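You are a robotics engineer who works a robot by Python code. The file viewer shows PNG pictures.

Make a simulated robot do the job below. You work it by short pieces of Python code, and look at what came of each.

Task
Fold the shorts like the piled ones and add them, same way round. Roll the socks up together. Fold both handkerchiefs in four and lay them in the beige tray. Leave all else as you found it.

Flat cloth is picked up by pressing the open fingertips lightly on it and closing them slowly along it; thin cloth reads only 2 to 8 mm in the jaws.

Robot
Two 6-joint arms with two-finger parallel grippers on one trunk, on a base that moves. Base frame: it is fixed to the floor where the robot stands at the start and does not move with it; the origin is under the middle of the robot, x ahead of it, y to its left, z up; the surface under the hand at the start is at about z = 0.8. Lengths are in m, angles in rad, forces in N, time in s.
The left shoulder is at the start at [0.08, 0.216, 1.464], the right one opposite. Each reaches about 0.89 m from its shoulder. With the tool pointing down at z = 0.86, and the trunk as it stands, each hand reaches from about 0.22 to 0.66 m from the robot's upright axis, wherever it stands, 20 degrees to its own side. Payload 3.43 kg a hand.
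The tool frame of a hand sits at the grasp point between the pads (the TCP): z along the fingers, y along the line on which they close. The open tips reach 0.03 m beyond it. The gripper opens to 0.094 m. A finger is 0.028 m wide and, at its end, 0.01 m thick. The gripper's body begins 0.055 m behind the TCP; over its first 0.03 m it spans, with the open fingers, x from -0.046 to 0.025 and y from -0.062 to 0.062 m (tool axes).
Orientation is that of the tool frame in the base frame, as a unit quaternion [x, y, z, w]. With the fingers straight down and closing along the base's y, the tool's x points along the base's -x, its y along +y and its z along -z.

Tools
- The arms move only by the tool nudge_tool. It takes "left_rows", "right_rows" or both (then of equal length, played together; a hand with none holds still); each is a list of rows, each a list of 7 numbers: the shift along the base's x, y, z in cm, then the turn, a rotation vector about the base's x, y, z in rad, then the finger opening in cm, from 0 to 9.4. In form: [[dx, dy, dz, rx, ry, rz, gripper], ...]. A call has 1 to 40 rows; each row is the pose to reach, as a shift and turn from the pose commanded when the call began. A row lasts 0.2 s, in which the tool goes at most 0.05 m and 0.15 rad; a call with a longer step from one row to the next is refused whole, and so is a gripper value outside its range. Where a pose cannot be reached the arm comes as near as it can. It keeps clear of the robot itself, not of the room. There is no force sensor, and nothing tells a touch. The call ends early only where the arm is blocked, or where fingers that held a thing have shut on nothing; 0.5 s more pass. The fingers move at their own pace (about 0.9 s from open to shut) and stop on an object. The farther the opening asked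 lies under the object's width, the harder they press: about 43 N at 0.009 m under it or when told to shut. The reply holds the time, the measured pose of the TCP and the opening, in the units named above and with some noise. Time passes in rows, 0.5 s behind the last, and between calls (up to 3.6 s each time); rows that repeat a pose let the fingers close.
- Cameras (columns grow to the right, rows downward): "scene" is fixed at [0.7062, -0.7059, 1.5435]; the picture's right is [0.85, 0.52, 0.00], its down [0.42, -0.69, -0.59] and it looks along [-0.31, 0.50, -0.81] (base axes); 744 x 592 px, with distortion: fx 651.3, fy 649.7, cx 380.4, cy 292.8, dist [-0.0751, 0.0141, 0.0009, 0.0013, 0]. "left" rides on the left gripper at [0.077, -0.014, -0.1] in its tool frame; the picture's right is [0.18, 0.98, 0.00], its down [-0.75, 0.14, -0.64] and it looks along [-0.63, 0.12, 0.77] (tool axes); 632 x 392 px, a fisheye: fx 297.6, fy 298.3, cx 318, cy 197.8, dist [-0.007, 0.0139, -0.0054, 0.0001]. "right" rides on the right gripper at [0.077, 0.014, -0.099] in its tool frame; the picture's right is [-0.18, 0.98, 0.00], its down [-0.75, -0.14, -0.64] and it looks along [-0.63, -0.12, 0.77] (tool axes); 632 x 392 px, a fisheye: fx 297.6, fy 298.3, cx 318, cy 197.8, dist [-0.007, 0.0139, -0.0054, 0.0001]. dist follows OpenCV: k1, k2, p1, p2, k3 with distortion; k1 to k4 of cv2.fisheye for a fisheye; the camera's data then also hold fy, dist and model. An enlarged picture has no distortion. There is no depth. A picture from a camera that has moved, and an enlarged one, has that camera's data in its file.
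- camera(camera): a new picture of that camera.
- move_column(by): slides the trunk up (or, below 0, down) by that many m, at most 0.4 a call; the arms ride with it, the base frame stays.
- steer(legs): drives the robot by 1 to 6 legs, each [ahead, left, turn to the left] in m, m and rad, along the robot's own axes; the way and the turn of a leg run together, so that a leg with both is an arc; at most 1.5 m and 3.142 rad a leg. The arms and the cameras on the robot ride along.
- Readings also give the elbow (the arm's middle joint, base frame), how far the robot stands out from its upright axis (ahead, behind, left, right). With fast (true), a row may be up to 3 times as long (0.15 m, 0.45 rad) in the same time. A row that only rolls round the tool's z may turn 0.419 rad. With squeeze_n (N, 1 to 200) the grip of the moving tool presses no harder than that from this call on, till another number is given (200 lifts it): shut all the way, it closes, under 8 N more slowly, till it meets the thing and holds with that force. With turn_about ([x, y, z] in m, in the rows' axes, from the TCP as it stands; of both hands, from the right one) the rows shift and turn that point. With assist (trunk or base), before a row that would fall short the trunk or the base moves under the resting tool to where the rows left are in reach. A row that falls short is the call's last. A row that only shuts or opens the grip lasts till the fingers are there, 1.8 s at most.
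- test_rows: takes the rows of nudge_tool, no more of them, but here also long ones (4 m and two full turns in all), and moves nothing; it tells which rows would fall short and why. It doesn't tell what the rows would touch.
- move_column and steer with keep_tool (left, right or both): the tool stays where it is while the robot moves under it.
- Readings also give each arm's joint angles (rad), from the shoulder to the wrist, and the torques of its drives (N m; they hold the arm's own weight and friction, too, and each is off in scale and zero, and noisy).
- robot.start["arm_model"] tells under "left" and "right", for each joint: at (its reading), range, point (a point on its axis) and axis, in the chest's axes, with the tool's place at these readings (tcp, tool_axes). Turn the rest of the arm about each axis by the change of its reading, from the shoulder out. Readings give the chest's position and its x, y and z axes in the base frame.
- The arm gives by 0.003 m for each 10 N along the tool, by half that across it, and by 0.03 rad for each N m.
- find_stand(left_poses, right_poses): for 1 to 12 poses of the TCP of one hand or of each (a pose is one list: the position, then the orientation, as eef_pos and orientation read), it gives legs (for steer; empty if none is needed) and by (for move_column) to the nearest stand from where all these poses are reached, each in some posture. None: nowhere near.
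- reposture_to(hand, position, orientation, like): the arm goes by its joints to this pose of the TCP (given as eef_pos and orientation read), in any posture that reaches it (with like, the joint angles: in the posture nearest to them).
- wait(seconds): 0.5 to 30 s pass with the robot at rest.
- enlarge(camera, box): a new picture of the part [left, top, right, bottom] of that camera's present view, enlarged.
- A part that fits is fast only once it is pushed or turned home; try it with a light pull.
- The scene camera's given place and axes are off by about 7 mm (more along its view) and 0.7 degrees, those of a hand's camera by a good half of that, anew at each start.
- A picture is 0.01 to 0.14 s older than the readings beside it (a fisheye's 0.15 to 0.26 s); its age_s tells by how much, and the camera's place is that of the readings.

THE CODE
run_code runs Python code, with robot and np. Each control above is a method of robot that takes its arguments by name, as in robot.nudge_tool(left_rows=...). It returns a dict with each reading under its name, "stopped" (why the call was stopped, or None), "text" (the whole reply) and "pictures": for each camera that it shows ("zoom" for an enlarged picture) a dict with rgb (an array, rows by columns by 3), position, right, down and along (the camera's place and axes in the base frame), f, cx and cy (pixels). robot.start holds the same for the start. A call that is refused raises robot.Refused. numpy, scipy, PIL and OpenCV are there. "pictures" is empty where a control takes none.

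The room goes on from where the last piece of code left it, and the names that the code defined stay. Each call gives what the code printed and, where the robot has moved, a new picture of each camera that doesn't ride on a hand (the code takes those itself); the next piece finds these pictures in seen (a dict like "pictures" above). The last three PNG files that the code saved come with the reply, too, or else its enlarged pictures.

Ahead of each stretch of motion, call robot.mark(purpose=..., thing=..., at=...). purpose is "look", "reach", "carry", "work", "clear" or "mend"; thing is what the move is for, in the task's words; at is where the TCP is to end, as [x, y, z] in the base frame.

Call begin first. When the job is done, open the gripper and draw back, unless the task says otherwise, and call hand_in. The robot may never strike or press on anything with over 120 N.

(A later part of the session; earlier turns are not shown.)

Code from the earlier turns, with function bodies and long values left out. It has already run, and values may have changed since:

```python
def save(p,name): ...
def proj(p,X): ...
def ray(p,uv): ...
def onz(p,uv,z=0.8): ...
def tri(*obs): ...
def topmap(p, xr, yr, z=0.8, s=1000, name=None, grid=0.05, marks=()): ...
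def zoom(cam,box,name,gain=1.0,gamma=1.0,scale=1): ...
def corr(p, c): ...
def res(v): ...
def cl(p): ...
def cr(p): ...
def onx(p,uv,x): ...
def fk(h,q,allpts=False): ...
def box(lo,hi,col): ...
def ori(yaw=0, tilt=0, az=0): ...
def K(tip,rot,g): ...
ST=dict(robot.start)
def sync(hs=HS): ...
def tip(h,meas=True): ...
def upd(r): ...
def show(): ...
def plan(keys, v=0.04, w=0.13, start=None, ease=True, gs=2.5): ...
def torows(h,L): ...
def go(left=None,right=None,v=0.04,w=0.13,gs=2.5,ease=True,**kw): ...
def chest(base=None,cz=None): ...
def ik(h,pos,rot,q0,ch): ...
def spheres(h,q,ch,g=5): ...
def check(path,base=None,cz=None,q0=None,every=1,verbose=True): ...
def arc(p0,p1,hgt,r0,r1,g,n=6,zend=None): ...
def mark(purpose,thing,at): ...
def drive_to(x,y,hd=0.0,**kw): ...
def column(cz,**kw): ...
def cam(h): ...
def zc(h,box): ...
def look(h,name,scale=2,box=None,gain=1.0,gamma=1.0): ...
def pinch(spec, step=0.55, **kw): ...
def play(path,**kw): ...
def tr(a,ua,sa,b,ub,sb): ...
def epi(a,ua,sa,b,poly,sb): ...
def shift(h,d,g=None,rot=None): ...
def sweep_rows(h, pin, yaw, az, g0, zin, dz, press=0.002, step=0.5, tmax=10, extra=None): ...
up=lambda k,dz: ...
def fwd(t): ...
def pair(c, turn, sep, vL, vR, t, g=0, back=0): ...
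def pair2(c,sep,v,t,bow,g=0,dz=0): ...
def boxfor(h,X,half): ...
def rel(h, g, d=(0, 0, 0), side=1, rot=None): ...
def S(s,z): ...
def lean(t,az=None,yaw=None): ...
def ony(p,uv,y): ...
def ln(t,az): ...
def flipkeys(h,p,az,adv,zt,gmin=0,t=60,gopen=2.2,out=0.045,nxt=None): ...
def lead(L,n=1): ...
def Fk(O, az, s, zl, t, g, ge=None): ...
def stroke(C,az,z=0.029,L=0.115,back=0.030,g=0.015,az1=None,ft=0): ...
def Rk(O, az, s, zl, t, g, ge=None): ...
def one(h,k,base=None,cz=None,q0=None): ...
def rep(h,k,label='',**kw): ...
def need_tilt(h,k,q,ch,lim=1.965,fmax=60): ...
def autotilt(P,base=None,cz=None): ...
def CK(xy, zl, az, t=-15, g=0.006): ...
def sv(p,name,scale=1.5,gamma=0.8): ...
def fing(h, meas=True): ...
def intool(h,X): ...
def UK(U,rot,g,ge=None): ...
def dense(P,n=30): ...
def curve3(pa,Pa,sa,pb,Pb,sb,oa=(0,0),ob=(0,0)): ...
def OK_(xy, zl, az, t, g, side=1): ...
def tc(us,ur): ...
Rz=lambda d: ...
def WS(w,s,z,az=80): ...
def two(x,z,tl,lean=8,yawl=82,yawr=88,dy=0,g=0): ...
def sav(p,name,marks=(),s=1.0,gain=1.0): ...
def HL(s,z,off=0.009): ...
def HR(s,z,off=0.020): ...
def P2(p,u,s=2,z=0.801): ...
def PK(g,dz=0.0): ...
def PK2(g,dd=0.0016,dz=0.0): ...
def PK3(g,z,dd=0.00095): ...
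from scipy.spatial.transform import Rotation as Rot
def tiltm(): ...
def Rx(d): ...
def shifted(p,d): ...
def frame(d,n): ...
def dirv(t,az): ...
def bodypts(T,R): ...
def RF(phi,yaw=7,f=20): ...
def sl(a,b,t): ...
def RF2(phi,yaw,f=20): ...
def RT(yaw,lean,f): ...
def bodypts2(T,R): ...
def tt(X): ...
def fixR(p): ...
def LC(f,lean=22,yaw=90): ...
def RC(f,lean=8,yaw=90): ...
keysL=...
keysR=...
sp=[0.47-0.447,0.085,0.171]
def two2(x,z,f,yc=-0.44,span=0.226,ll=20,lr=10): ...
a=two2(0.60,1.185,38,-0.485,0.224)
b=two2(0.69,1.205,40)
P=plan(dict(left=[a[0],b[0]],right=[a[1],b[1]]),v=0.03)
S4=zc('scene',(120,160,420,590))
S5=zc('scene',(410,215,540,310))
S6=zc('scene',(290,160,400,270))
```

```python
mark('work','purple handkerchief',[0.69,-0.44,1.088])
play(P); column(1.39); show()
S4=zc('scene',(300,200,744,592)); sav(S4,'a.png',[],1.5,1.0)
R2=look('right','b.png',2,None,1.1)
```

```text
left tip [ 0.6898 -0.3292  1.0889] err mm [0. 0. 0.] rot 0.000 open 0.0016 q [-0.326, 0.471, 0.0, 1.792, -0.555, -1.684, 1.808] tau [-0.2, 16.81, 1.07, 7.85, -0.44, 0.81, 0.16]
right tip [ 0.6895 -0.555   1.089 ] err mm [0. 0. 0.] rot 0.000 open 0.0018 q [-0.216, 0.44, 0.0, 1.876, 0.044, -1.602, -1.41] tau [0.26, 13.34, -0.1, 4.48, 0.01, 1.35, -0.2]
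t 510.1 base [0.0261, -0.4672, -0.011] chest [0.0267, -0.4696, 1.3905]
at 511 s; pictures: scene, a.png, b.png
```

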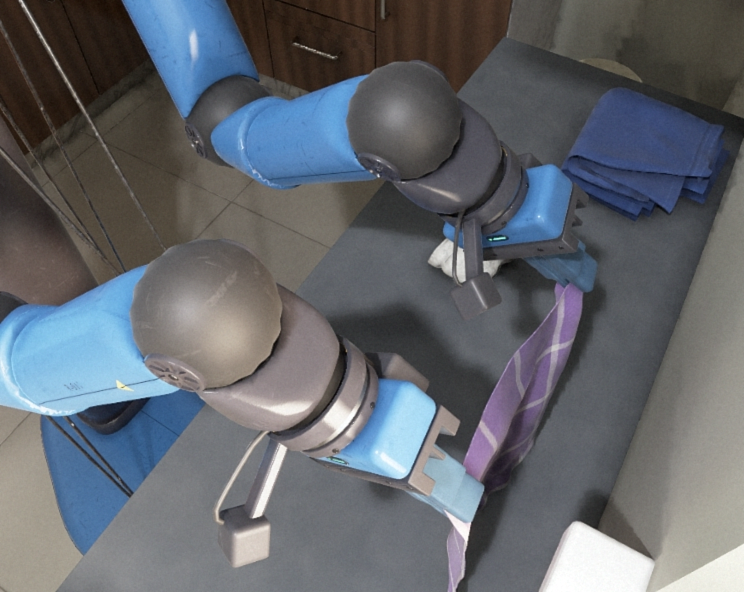

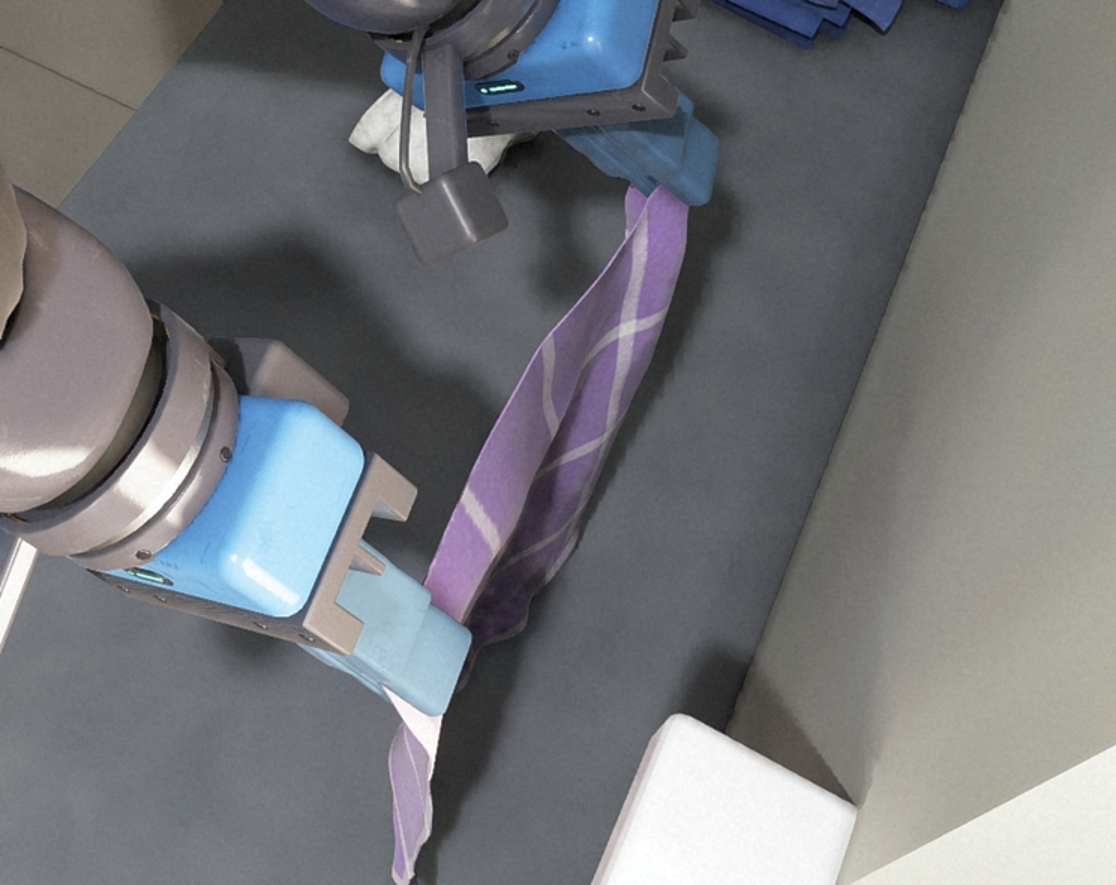

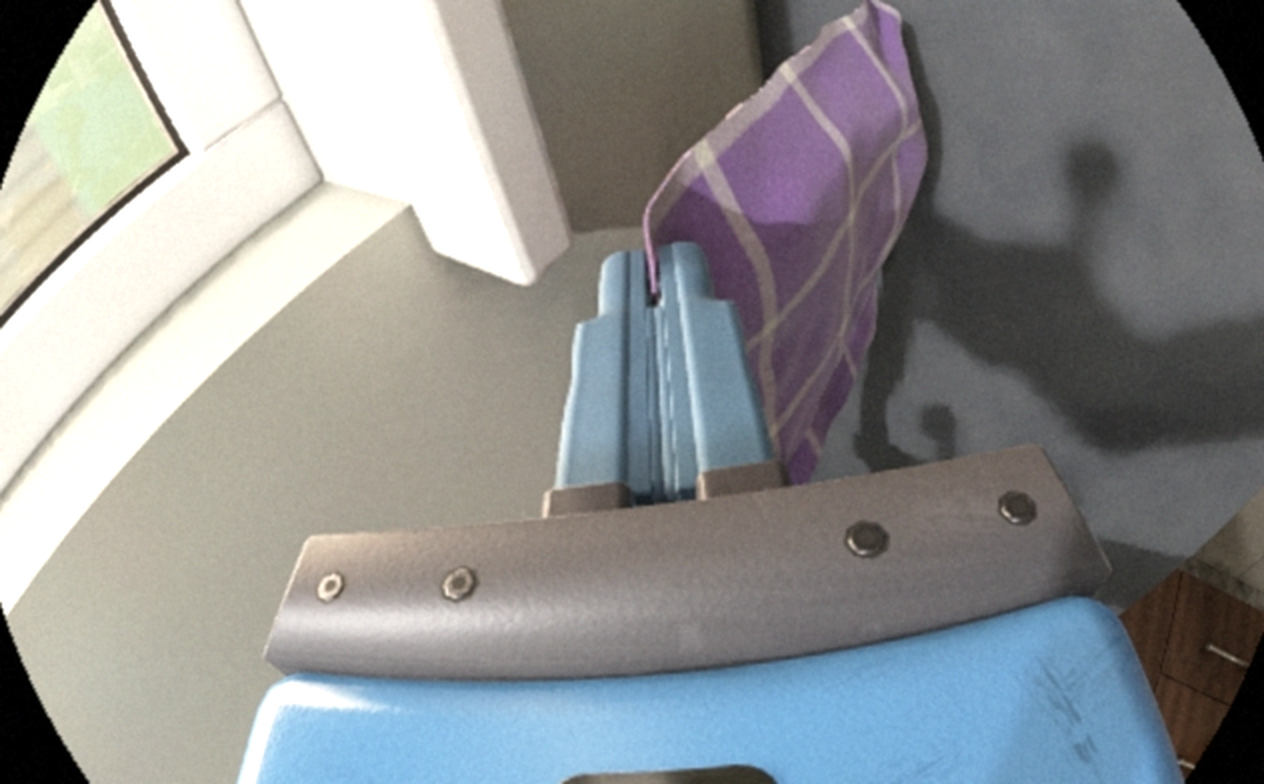

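```python
def two3(x,z,f,yc=-0.44,span=0.23,ll=28,lr=14,yl_=72):
    return K([x,yc+span/2,z],LC(f,ll,yl_),0),K([x,yc-span/2,z],RC(f,lr),0)
ks=[two3(0.688,1.083,38,span=0.228,ll=26,lr=13,yl_=76),two3(0.665,1.058,36),two3(0.60,1.022,33)]
P=plan(dict(left=[k[0] for k in ks],right=[k[1] for k in ks]),v=0.018,w=0.09)
check(P,every=2); play(P); show()
S4=zc('scene',(300,200,744,592)); sav(S4,'a.png',[],1.5,1.0)
L4=look('left','b.png',2,None,1.1)
```

```text
0 | l [-0.34  0.48  1.77 -0.57 -1.69  1.77] e0.000 wall0.115 sill0.13 tab0.229 | r [-0.20  0.44  1.87  0.06 -1.61 -1.42] e0.000 wall0.116 sill0.06 tab0.221 | gap 0.044
 2 | l [-0.36  0.50  1.72 -0.64 -1.71  1.63] e0.000 wall0.116 sill0.13 tab0.232 | r [-0.19  0.44  1.86  0.11 -1.61 -1.43] e0.000 wall0.117 sill0.06 tab0.221 | gap 0.044
 4 | l [-0.38  0.46  1.72 -0.69 -1.72  1.56] e0.000 wall0.132 sill0.14 tab0.224 | r [-0.18  0.39  1.88  0.14 -1.61 -1.43] e0.000 wall0.133 sill0.07 tab0.234 | gap 0.048
 6 | l [-0.40  0.38  1.77 -0.70 -1.74  1.55] e0.000 wall0.161 sill0.16 tab0.228 | r [-0.18  0.31  1.95  0.14 -1.62 -1.42] e0.000 wall0.162 sill0.10 tab0.240 | gap 0.049
 8 | l [-0.43  0.30  1.85 -0.70 -1.78  1.56] e0.000 wall0.194 sill0.19 tab0.233 | r [-0.20  0.22  2.02  0.14 -1.63 -1.41] e0.000 wall0.194 sill0.14 tab0.249 | gap 0.049
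 9 | l [-0.44  0.28  1.87 -0.70 -1.79  1.57] e0.000 wall0.203 sill0.20 tab0.230 | r [-0.20  0.20  2.05  0.14 -1.64 -1.40] e0.000 wall0.204 sill0.15 tab0.247 | gap 0.049
left tip [ 0.5998 -0.3245  1.0214] err mm [-0.2  0.5 -0.6] rot 0.007 open 0.0016 q [-0.433, 0.265, 0.0, 1.888, -0.703, -1.78, 1.559] tau [-0.4, 13.65, 0.91, 7.62, -0.85, 0.38, 0.11]
right tip [ 0.6002 -0.5542  1.0209] err mm [ 0.2  0.8 -1.1] rot 0.010 open 0.0018 q [-0.215, 0.195, 0.0, 2.049, 0.127, -1.628, -1.393] tau [1.07, 10.41, -0.24, 4.6, 0.0, 0.91, -0.2]
t 513.7 base [0.0261, -0.4672, -0.011] chest [0.0268, -0.4694, 1.3905]
at 514 s; pictures: scene, a.png, b.png
```

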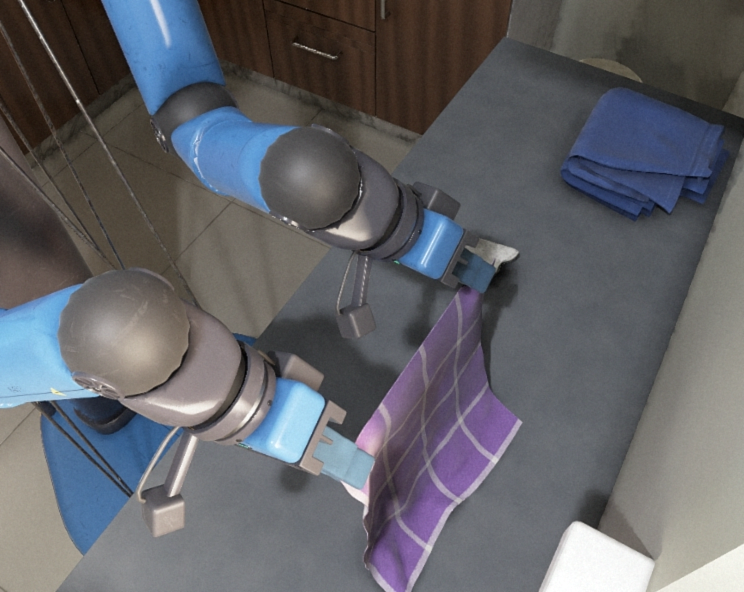

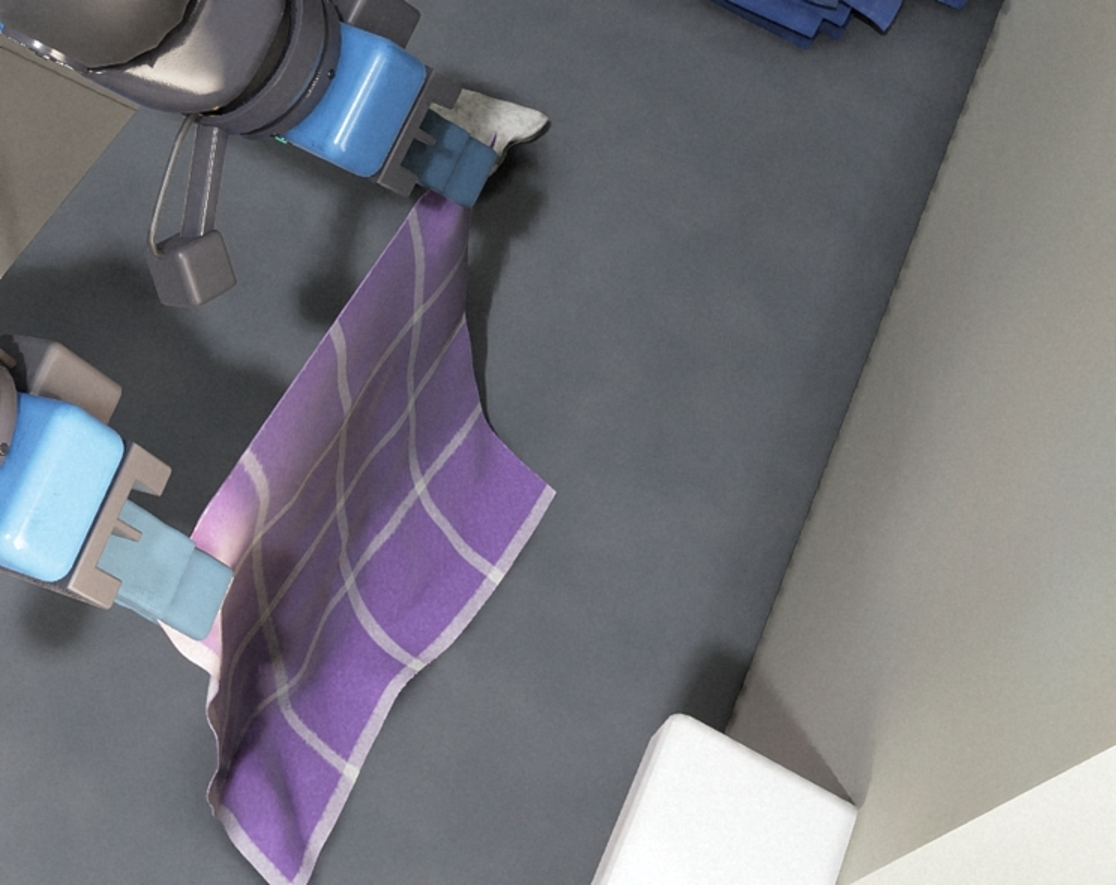

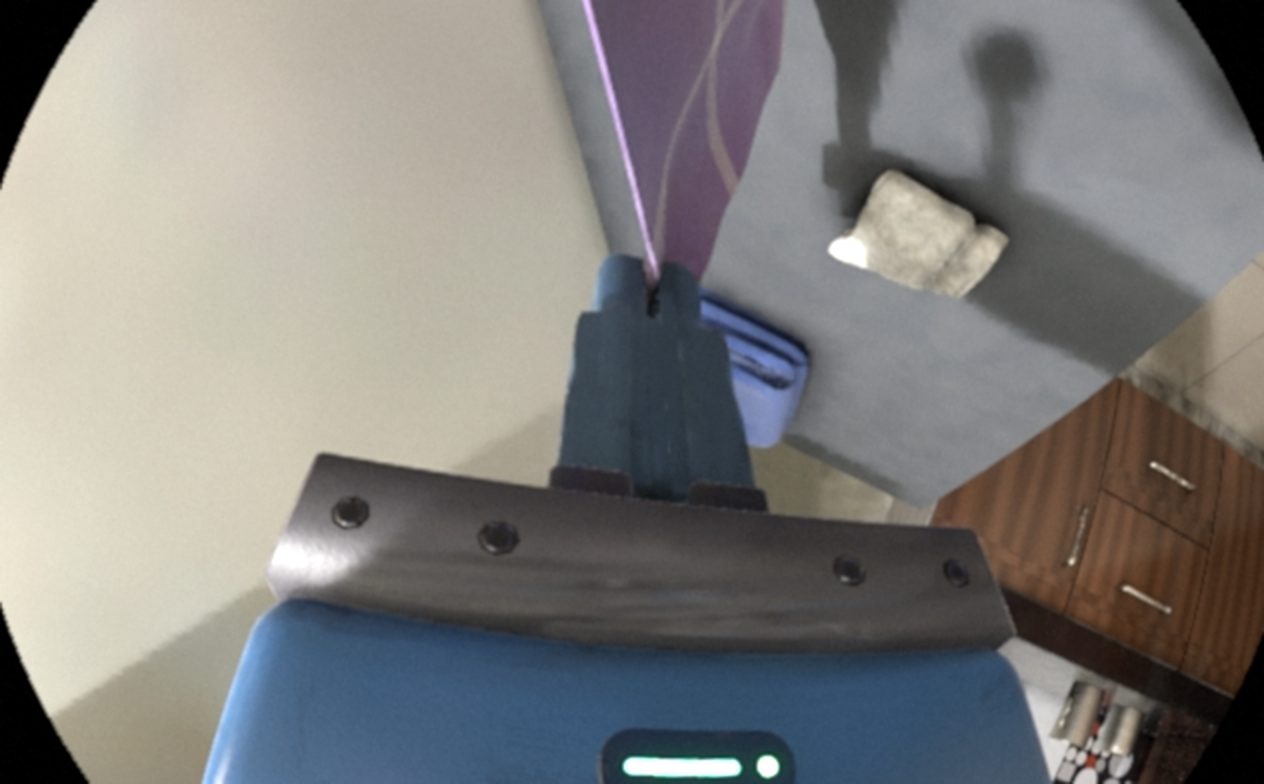

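```python
ks=[two3(0.52,0.972,25,span=0.229,yl_=78),two3(0.41,0.90,14,span=0.229,ll=26,yl_=86)]
P=plan(dict(left=[k[0] for k in ks],right=[k[1] for k in ks]),v=0.022,w=0.09)
check(P,every=3); play(P); show()
S4=zc('scene',(180,230,520,590)); sav(S4,'a.png',[],1.5,1.0)
L4=look('left','b.png',2,None,1.1); R4=look('right','c.png',2,None,1.1)
```

```text
0 | l [-0.45  0.26  1.89 -0.70 -1.80  1.58] e0.000 wall0.214 sill0.20 tab0.244 | r [-0.21  0.18  2.06  0.14 -1.65 -1.39] e0.000 wall0.214 sill0.16 tab0.244 | gap 0.049
 3 | l [-0.49  0.14  1.96 -0.68 -1.88  1.68] e0.000 wall0.261 sill0.24 tab0.223 | r [-0.23  0.05  2.14  0.15 -1.69 -1.36] e0.000 wall0.266 sill0.21 tab0.228 | gap 0.047
 6 | l [-0.54  0.02  2.01 -0.63 -1.93  1.79] e0.000 wall0.308 sill0.29 tab0.193 | r [-0.25 -0.08  2.18  0.15 -1.70 -1.32] e0.000 wall0.312 sill0.25 tab0.199 | gap 0.047
 9 | l [-0.59 -0.09  2.04 -0.57 -1.96  1.94] e0.000 wall0.354 sill0.33 tab0.162 | r [-0.28 -0.20  2.20  0.17 -1.68 -1.28] e0.000 wall0.357 sill0.30 tab0.169 | gap 0.048
10 | l [-0.60 -0.11  2.05 -0.55 -1.96  1.96] e0.000 wall0.363 sill0.34 tab0.157 | r [-0.29 -0.22  2.20  0.17 -1.68 -1.28] e0.000 wall0.365 sill0.31 tab0.163 | gap 0.048
left tip [ 0.4097 -0.3245  0.8992] err mm [-0.3  1.  -0.8] rot 0.002 open 0.0016 q [-0.592, -0.122, 0.0, 2.054, -0.55, -1.955, 1.96] tau [-0.64, 6.34, 0.97, 8.26, -0.53, -0.09, 0.09]
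right tip [ 0.41   -0.5543  0.8989] err mm [-0.   0.2 -1.1] rot 0.007 open 0.0018 q [-0.307, -0.229, 0.0, 2.203, 0.162, -1.663, -1.265] tau [0.4, 3.15, -0.2, 5.06, 0.14, 0.41, -0.14]
t 516.8 base [0.0261, -0.4672, -0.011] chest [0.0266, -0.4696, 1.3905]
at 517 s; pictures: scene, a.png, b.png, c.png
```

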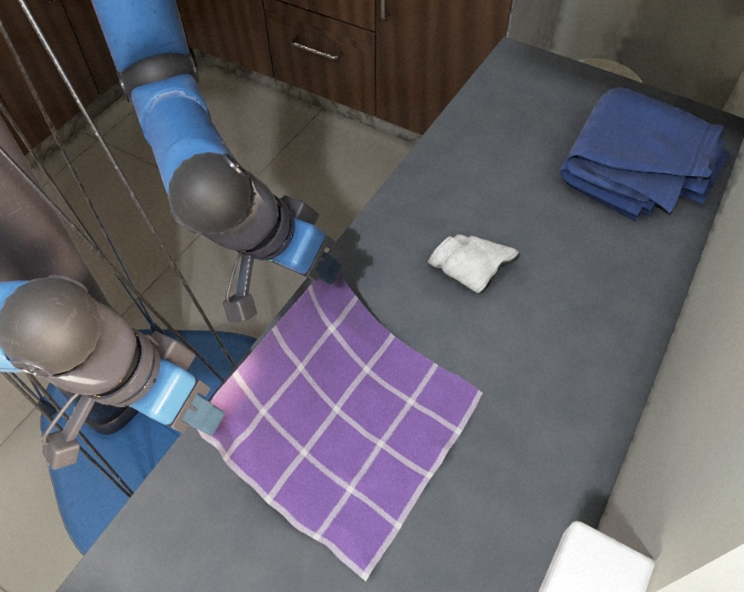

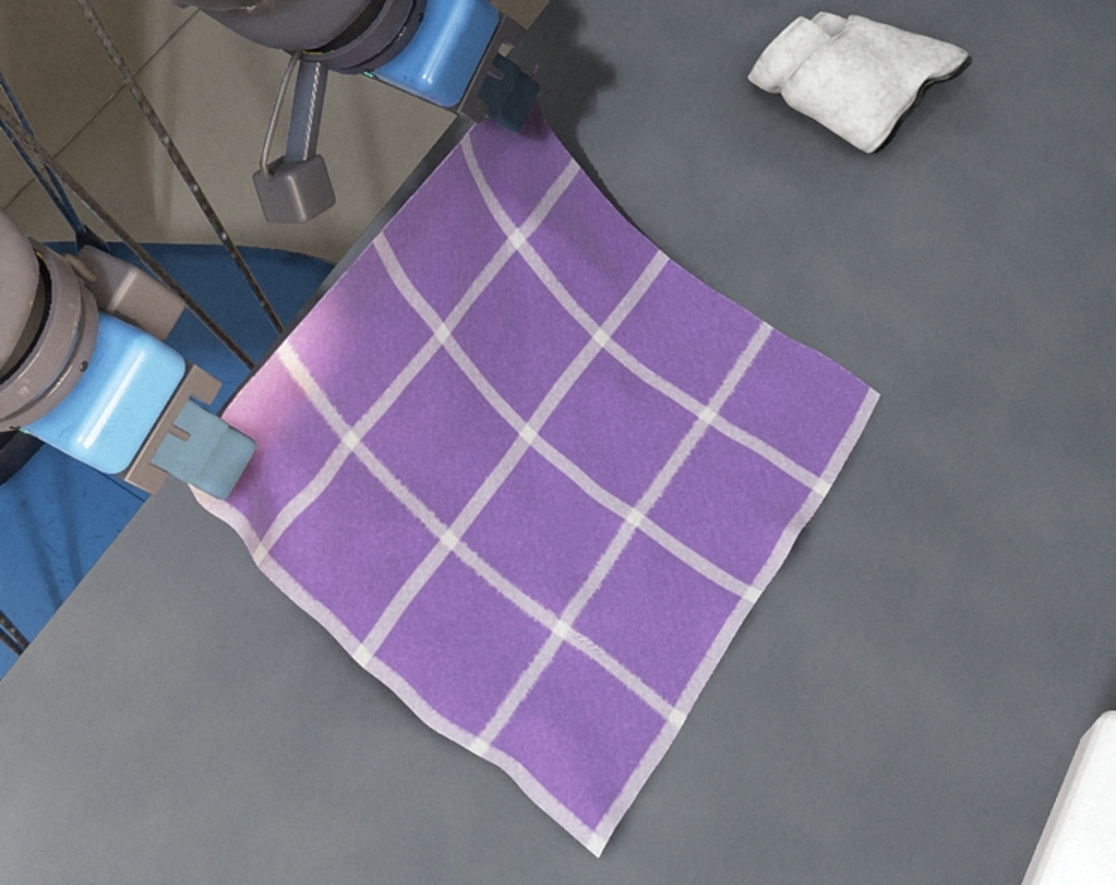

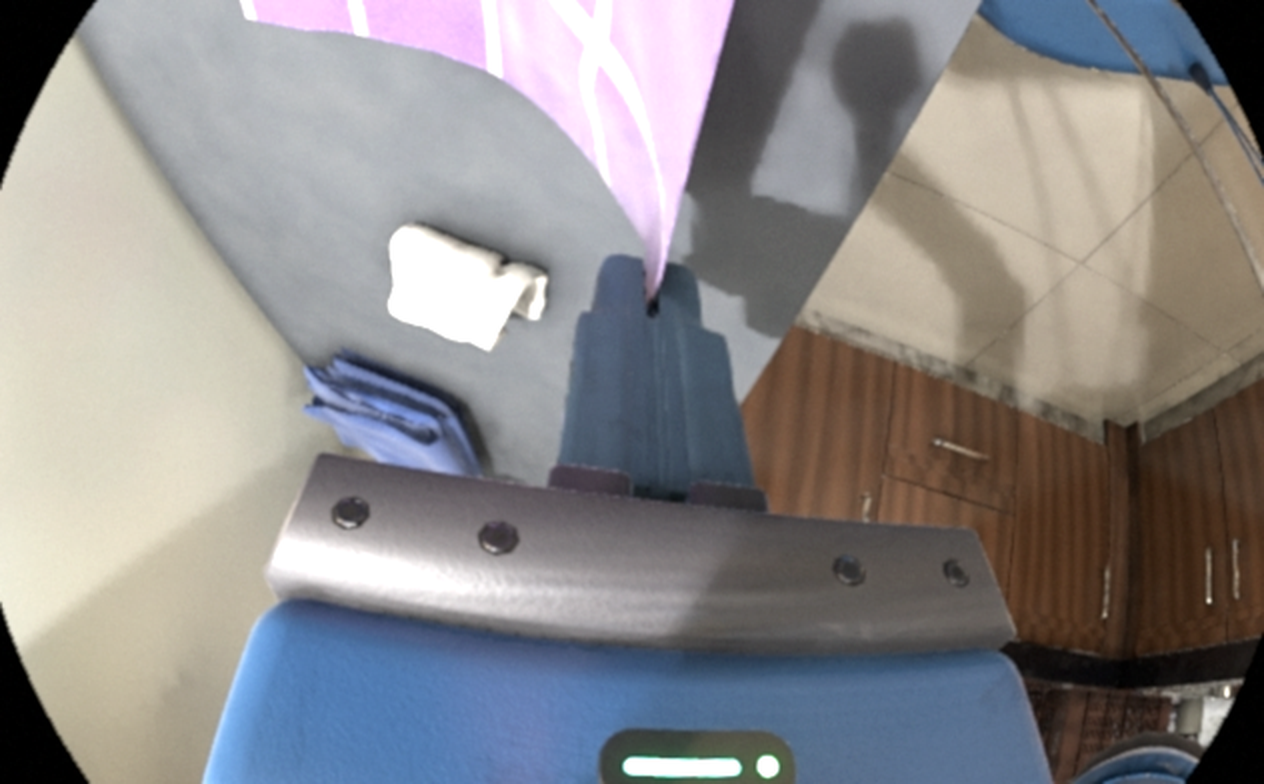

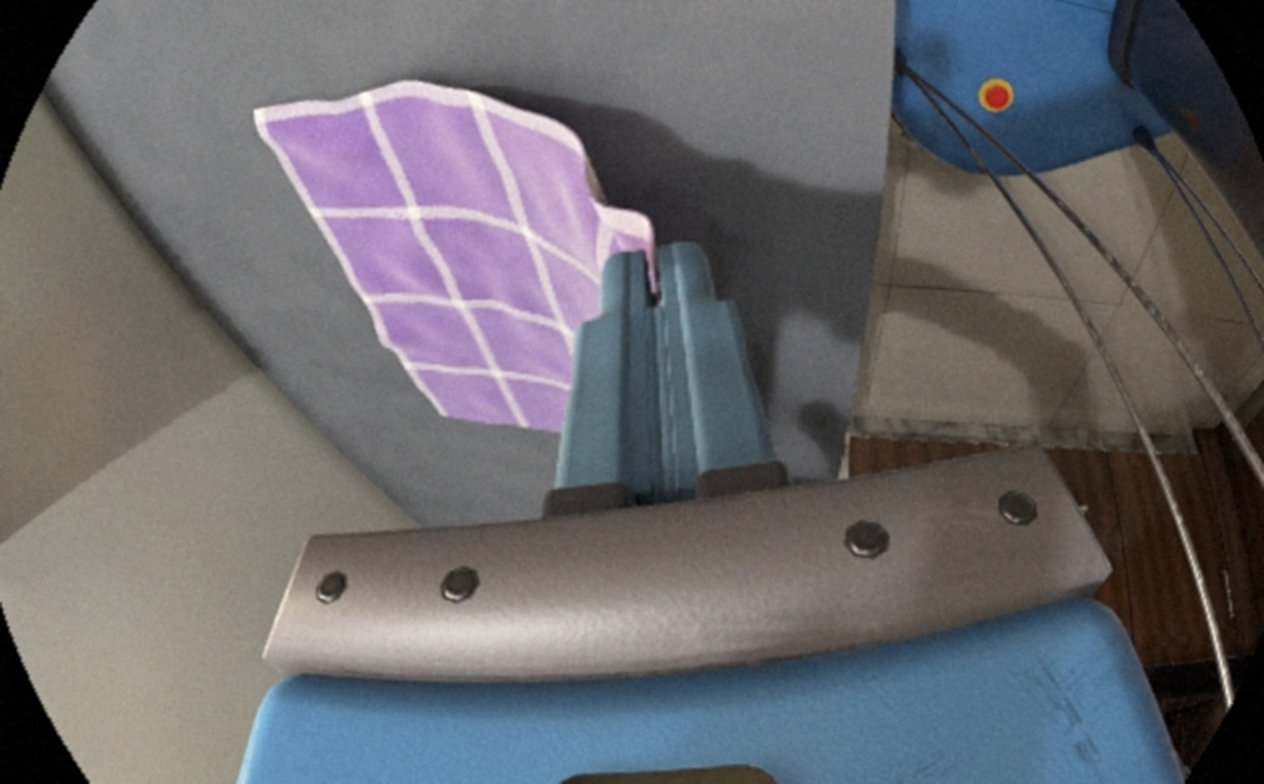

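```python
show()
```

```text
left tip [ 0.4097 -0.3245  0.8992] err mm [-0.3  1.  -0.8] rot 0.002 open 0.0016 q [-0.592, -0.122, 0.0, 2.054, -0.55, -1.955, 1.96] tau [-0.64, 6.34, 0.97, 8.26, -0.53, -0.09, 0.09]
right tip [ 0.41   -0.5543  0.8989] err mm [-0.   0.2 -1.1] rot 0.007 open 0.0018 q [-0.307, -0.229, 0.0, 2.203, 0.162, -1.663, -1.265] tau [0.4, 3.15, -0.2, 5.06, 0.14, 0.41, -0.14]
t 516.8 base [0.0261, -0.4672, -0.011] chest [0.0266, -0.4696, 1.3905]
at 517 s; pictures: none, as the robot has not moved
```

```python
S5=look('scene','a.png',1.0,box=[60,150,420,480]) 
print(S5['rgb'].shape)
L5=look('left','b.png',2); R5=look('right','c.png',2)
```

```text
(590, 744, 3)
at 517 s; pictures: a.png, b.png, c.png
```

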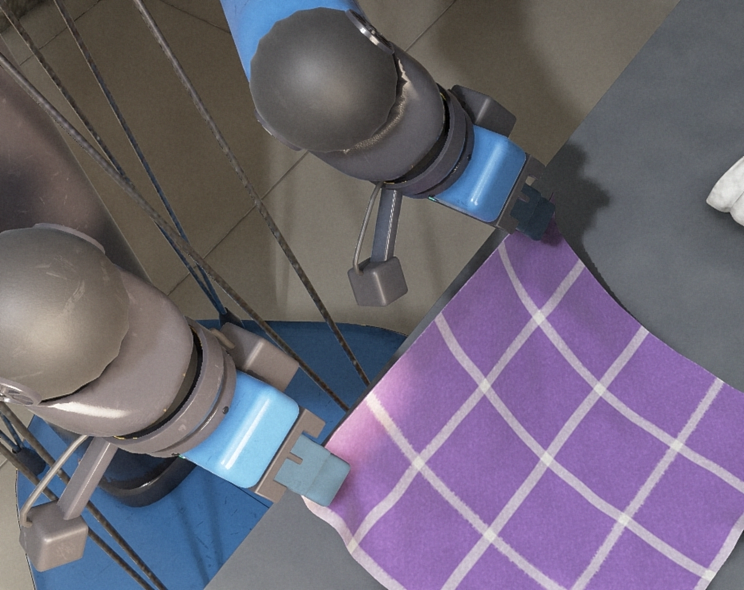

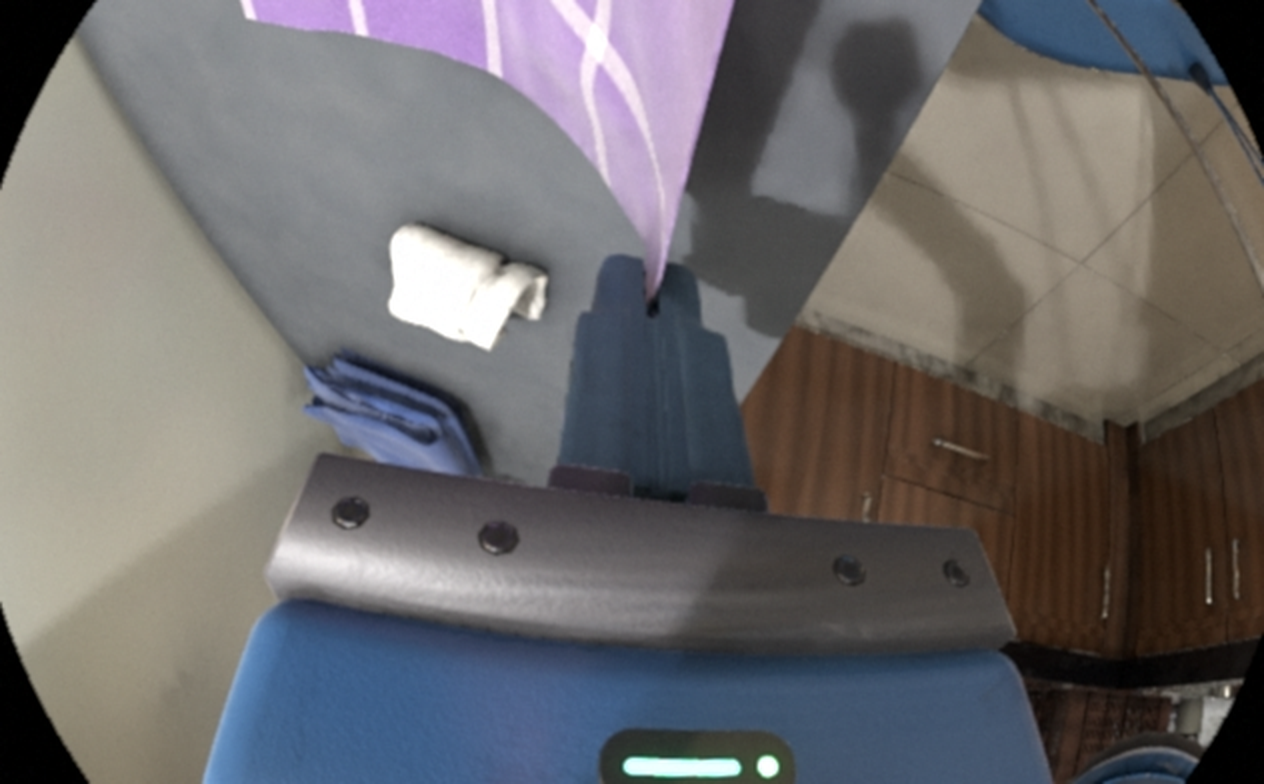

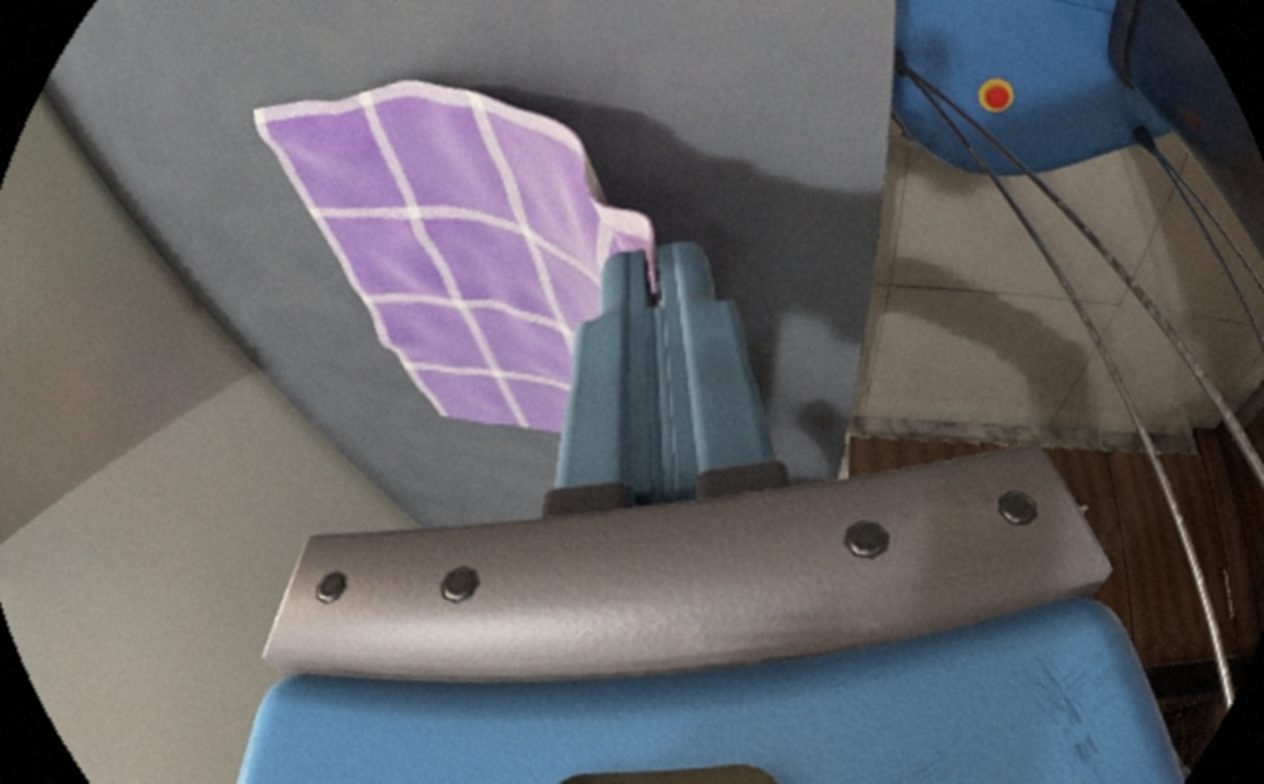

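```python
np.set_printoptions(precision=4,suppress=True)
print('scene D',P2(S4,(878,395),1.5),'O',P2(S4,(599,855),1.5),'m1',P2(S4,(664,257),1.5),'m2',P2(S4,(358,657),1.5))
print('left D',P2(L5,(246,20)), 'left stripe1',P2(L5,(361,36)),'mid',P2(L5,(496,77)))
Rf=fixR(R5)
for n,u in dict(O=(253,110),D=(441,415),e1=(313,213),e2=(366,301),e3=(408,366),s1=(365,90),s2=(474,91),x11=(414,213),x12=(460,302),x13=(497,373),x21=(529,232),l1=(524,427)).items():
    print(n,P2(Rf,u),P2(R5,u))
S6=look('scene','a.png',1.5,box=[200,220,520,592])
print(S6['rgb'].shape)
Lz=look('left','b.png',1.5,box=[270,90,390,190]); Rzz=look('right','c.png',1.5,box=[270,80,390,180])
```

```text
scene D [ 0.631  -0.3206  0.801 ] O [ 0.6233 -0.5876  0.801 ] m1 [ 0.4918 -0.3055  0.801 ] m2 [ 0.4794 -0.5721  0.801 ]
left D [ 0.6324 -0.322   0.801 ] left stripe1 [ 0.5618 -0.3163  0.801 ] mid [ 0.4973 -0.3047  0.801 ]
O [ 0.623  -0.5945  0.801 ] [ 0.615  -0.5965  0.801 ]
D [ 0.6352 -0.3245  0.801 ] [ 0.627  -0.3291  0.801 ]
e1 [ 0.6246 -0.5249  0.801 ] [ 0.6165 -0.5276  0.801 ]
e2 [ 0.6284 -0.4532  0.801 ] [ 0.6203 -0.4565  0.801 ]
e3 [ 0.6318 -0.3868  0.801 ] [ 0.6237 -0.3908  0.801 ]
s1 [ 0.5502 -0.5867  0.801 ] [ 0.5428 -0.5888  0.801 ]
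s2 [ 0.4986 -0.5752  0.801 ] [ 0.4918 -0.5775  0.801 ]
x11 [ 0.557  -0.5161  0.801 ] [ 0.5496 -0.5189  0.801 ]
x12 [ 0.5582 -0.4508  0.801 ] [ 0.5508 -0.4542  0.801 ]
x13 [ 0.5605 -0.3841  0.801 ] [ 0.553  -0.3881  0.801 ]
x21 [ 0.4982 -0.499   0.801 ] [ 0.4913 -0.502   0.801 ]
l1 [ 0.5646 -0.3184  0.801 ] [ 0.5571 -0.323   0.801 ]
(590, 744, 3)
at 517 s; pictures: a.png, b.png, c.png
```

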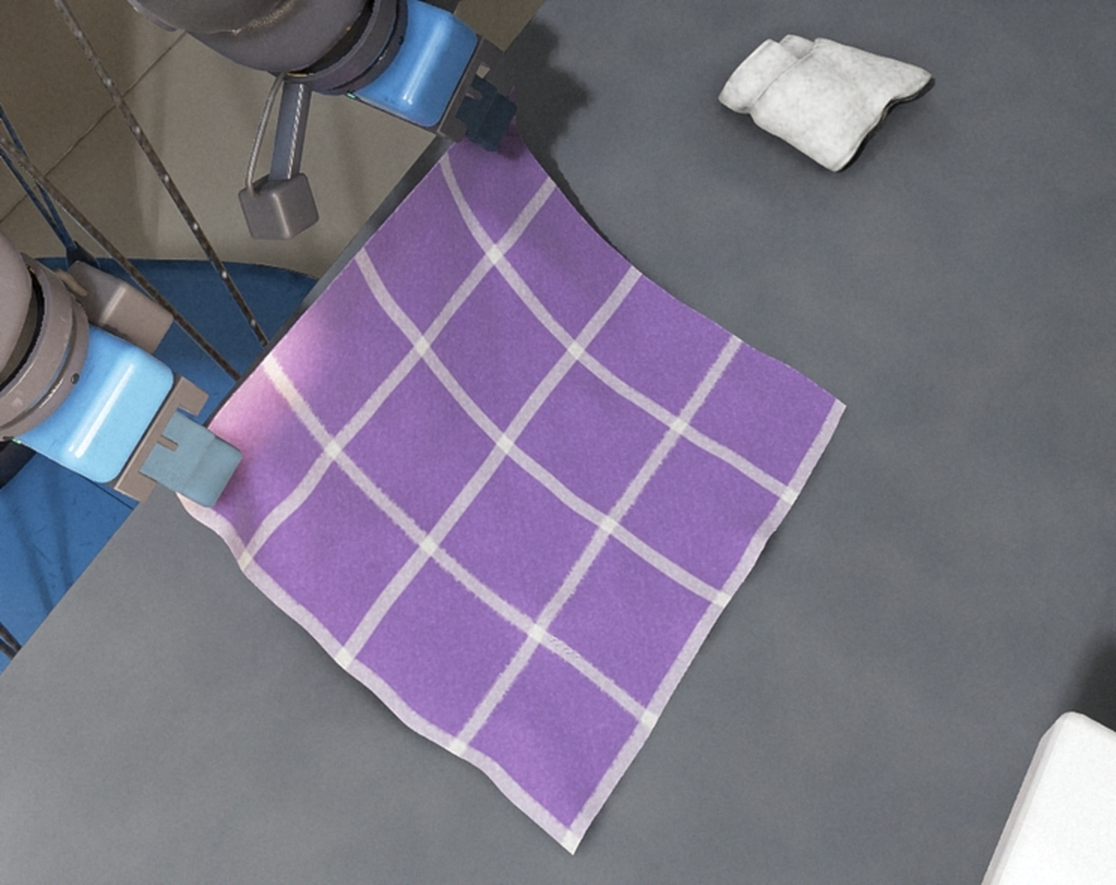

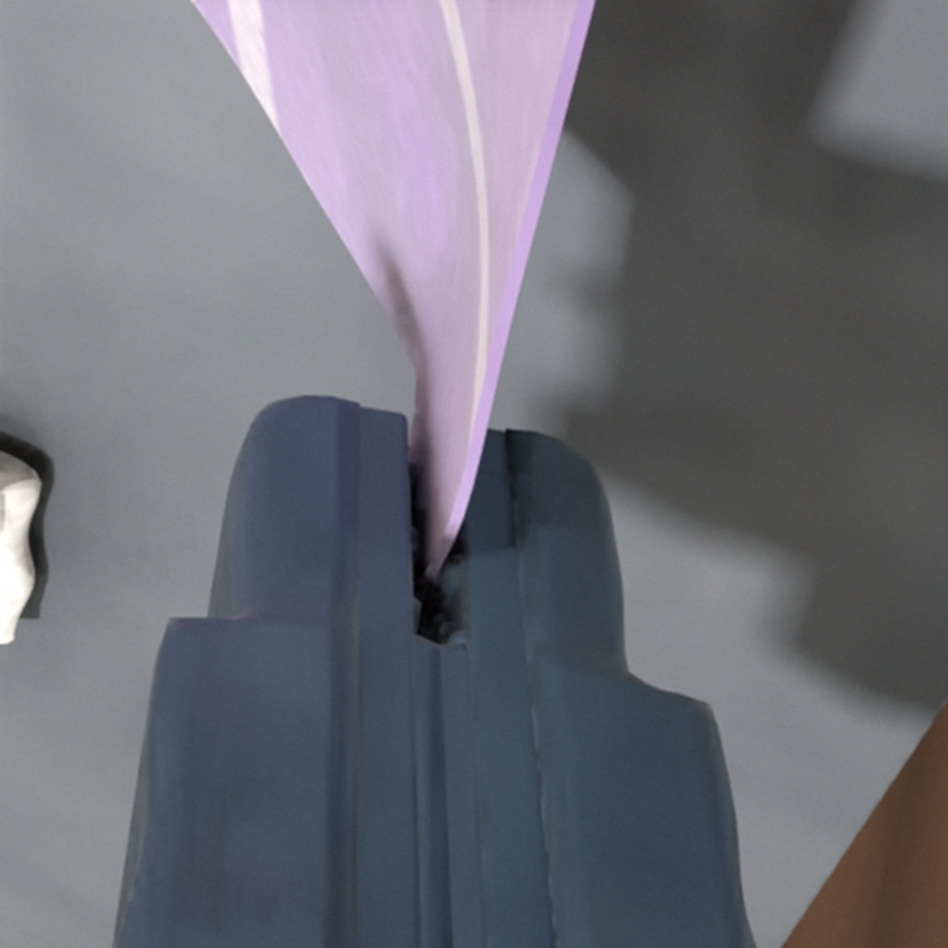

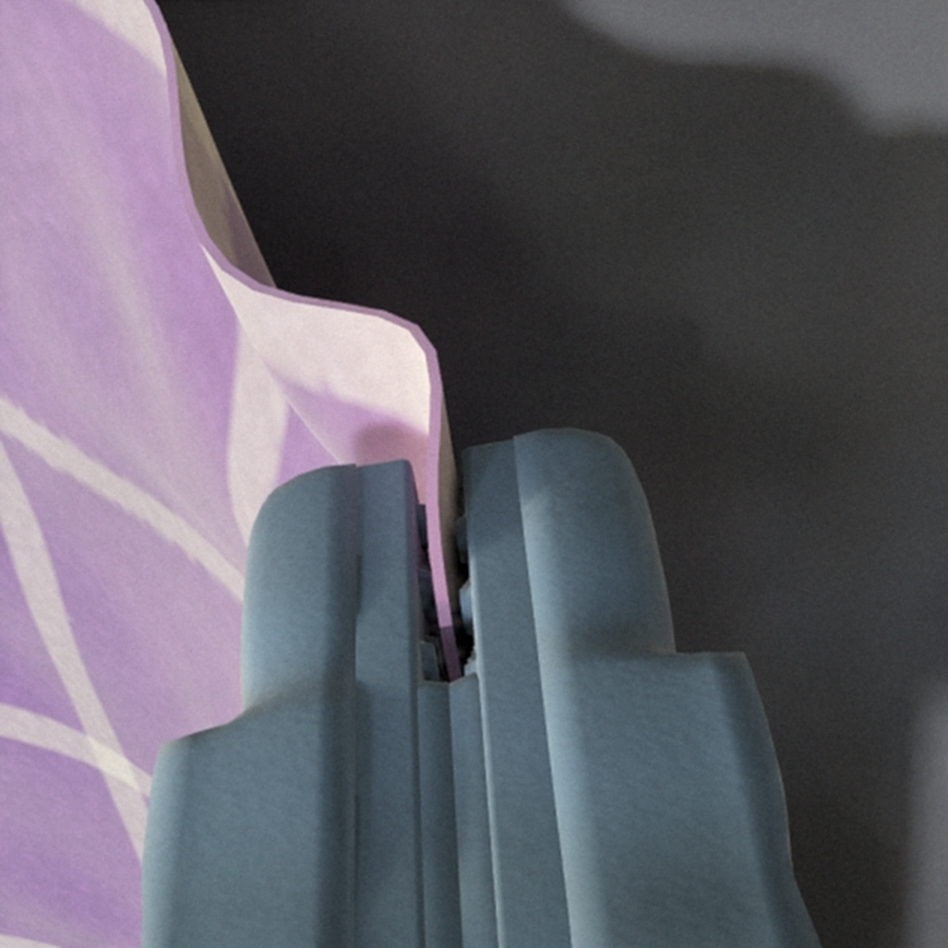

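```python
Za=look('scene','a.png',1.3,box=boxfor('scene',tip('left'),35),gain=1.5,gamma=0.8)
Zb=look('scene','b.png',1.3,box=boxfor('scene',tip('right'),40))
print(Za['rgb'].shape,Zb['rgb'].shape)
for h,Z in(('left',Za),('right',Zb)):
    M=Rot.from_quat(ST[h+'_orientation']).as_matrix(); T=tip(h)
    for sx in(-1,1):
        for d in (0,0.02):
            print(h,sx,d,np.round(np.array(proj(Z,T+sx*0.014*M[:,0]-d*M[:,2])).ravel()*1.3), 'outerface',np.round(np.array(proj(Z,T+sx*0.014*M[:,0]-d*M[:,2]-0.011*M[:,1])).ravel()*1.3))
print(robot.start['arm_model']['left'])
```

```text
(590, 744, 3) (590, 744, 3)
left -1 0 [445. 181.] outerface [521. 212.]
left -1 0.02 [361. 123.] outerface [437. 154.]
left 1 0 [337. 403.] outerface [412. 435.]
left 1 0.02 [250. 349.] outerface [326. 381.]
right -1 0 [491. 196.] outerface [560. 230.]
right -1 0.02 [396. 138.] outerface [466. 173.]
right 1 0 [361. 417.] outerface [429. 454.]
right 1 0.02 [261. 364.] outerface [331. 401.]
{'at': [-0.28519, 0.08744, 0.0, 1.77622, 0.0, -1.86244, 0.28554], 'range': [[-1.8675, 1.8675], [-1.15192, 2.16421], [0.0, 0.0], [0.03491, 2.56563], [-2.86234, 2.86234], [-2.00713, 2.00713], [-3.00197, 3.00197]], 'point': [[0.0797, 0.2157, 0.1021], [0.0797, 0.2157, 0.0002], [0.0888, 0.213, -0.1081], [0.1455, 0.1964, -0.3576], [0.2491, 0.166, -0.3637], [0.4475, 0.1079, -0.3013], [0.4476, 0.1079, -0.3713]], 'axis': [[-0.0002, 0.0, 1.0], [-0.2813, -0.9596, 0.0], [0.0, 0.0, 0.0], [-0.2813, -0.9596, 0.0], [-0.9187, 0.2693, -0.2889], [-0.2813, -0.9596, -0.0001], [-0.0014, 0.0003, 1.0]], 'slides': [False, False, False, False, False, False, False], 'tcp': [0.4478, 0.1078, -0.5063], 'tool_axes': [[-1.0, -0.0005, -0.0014], [-0.0005, 1.0, -0.0003], [0.0014, -0.0003, -1.0]]}
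at 517 s; pictures: a.png, b.png
```

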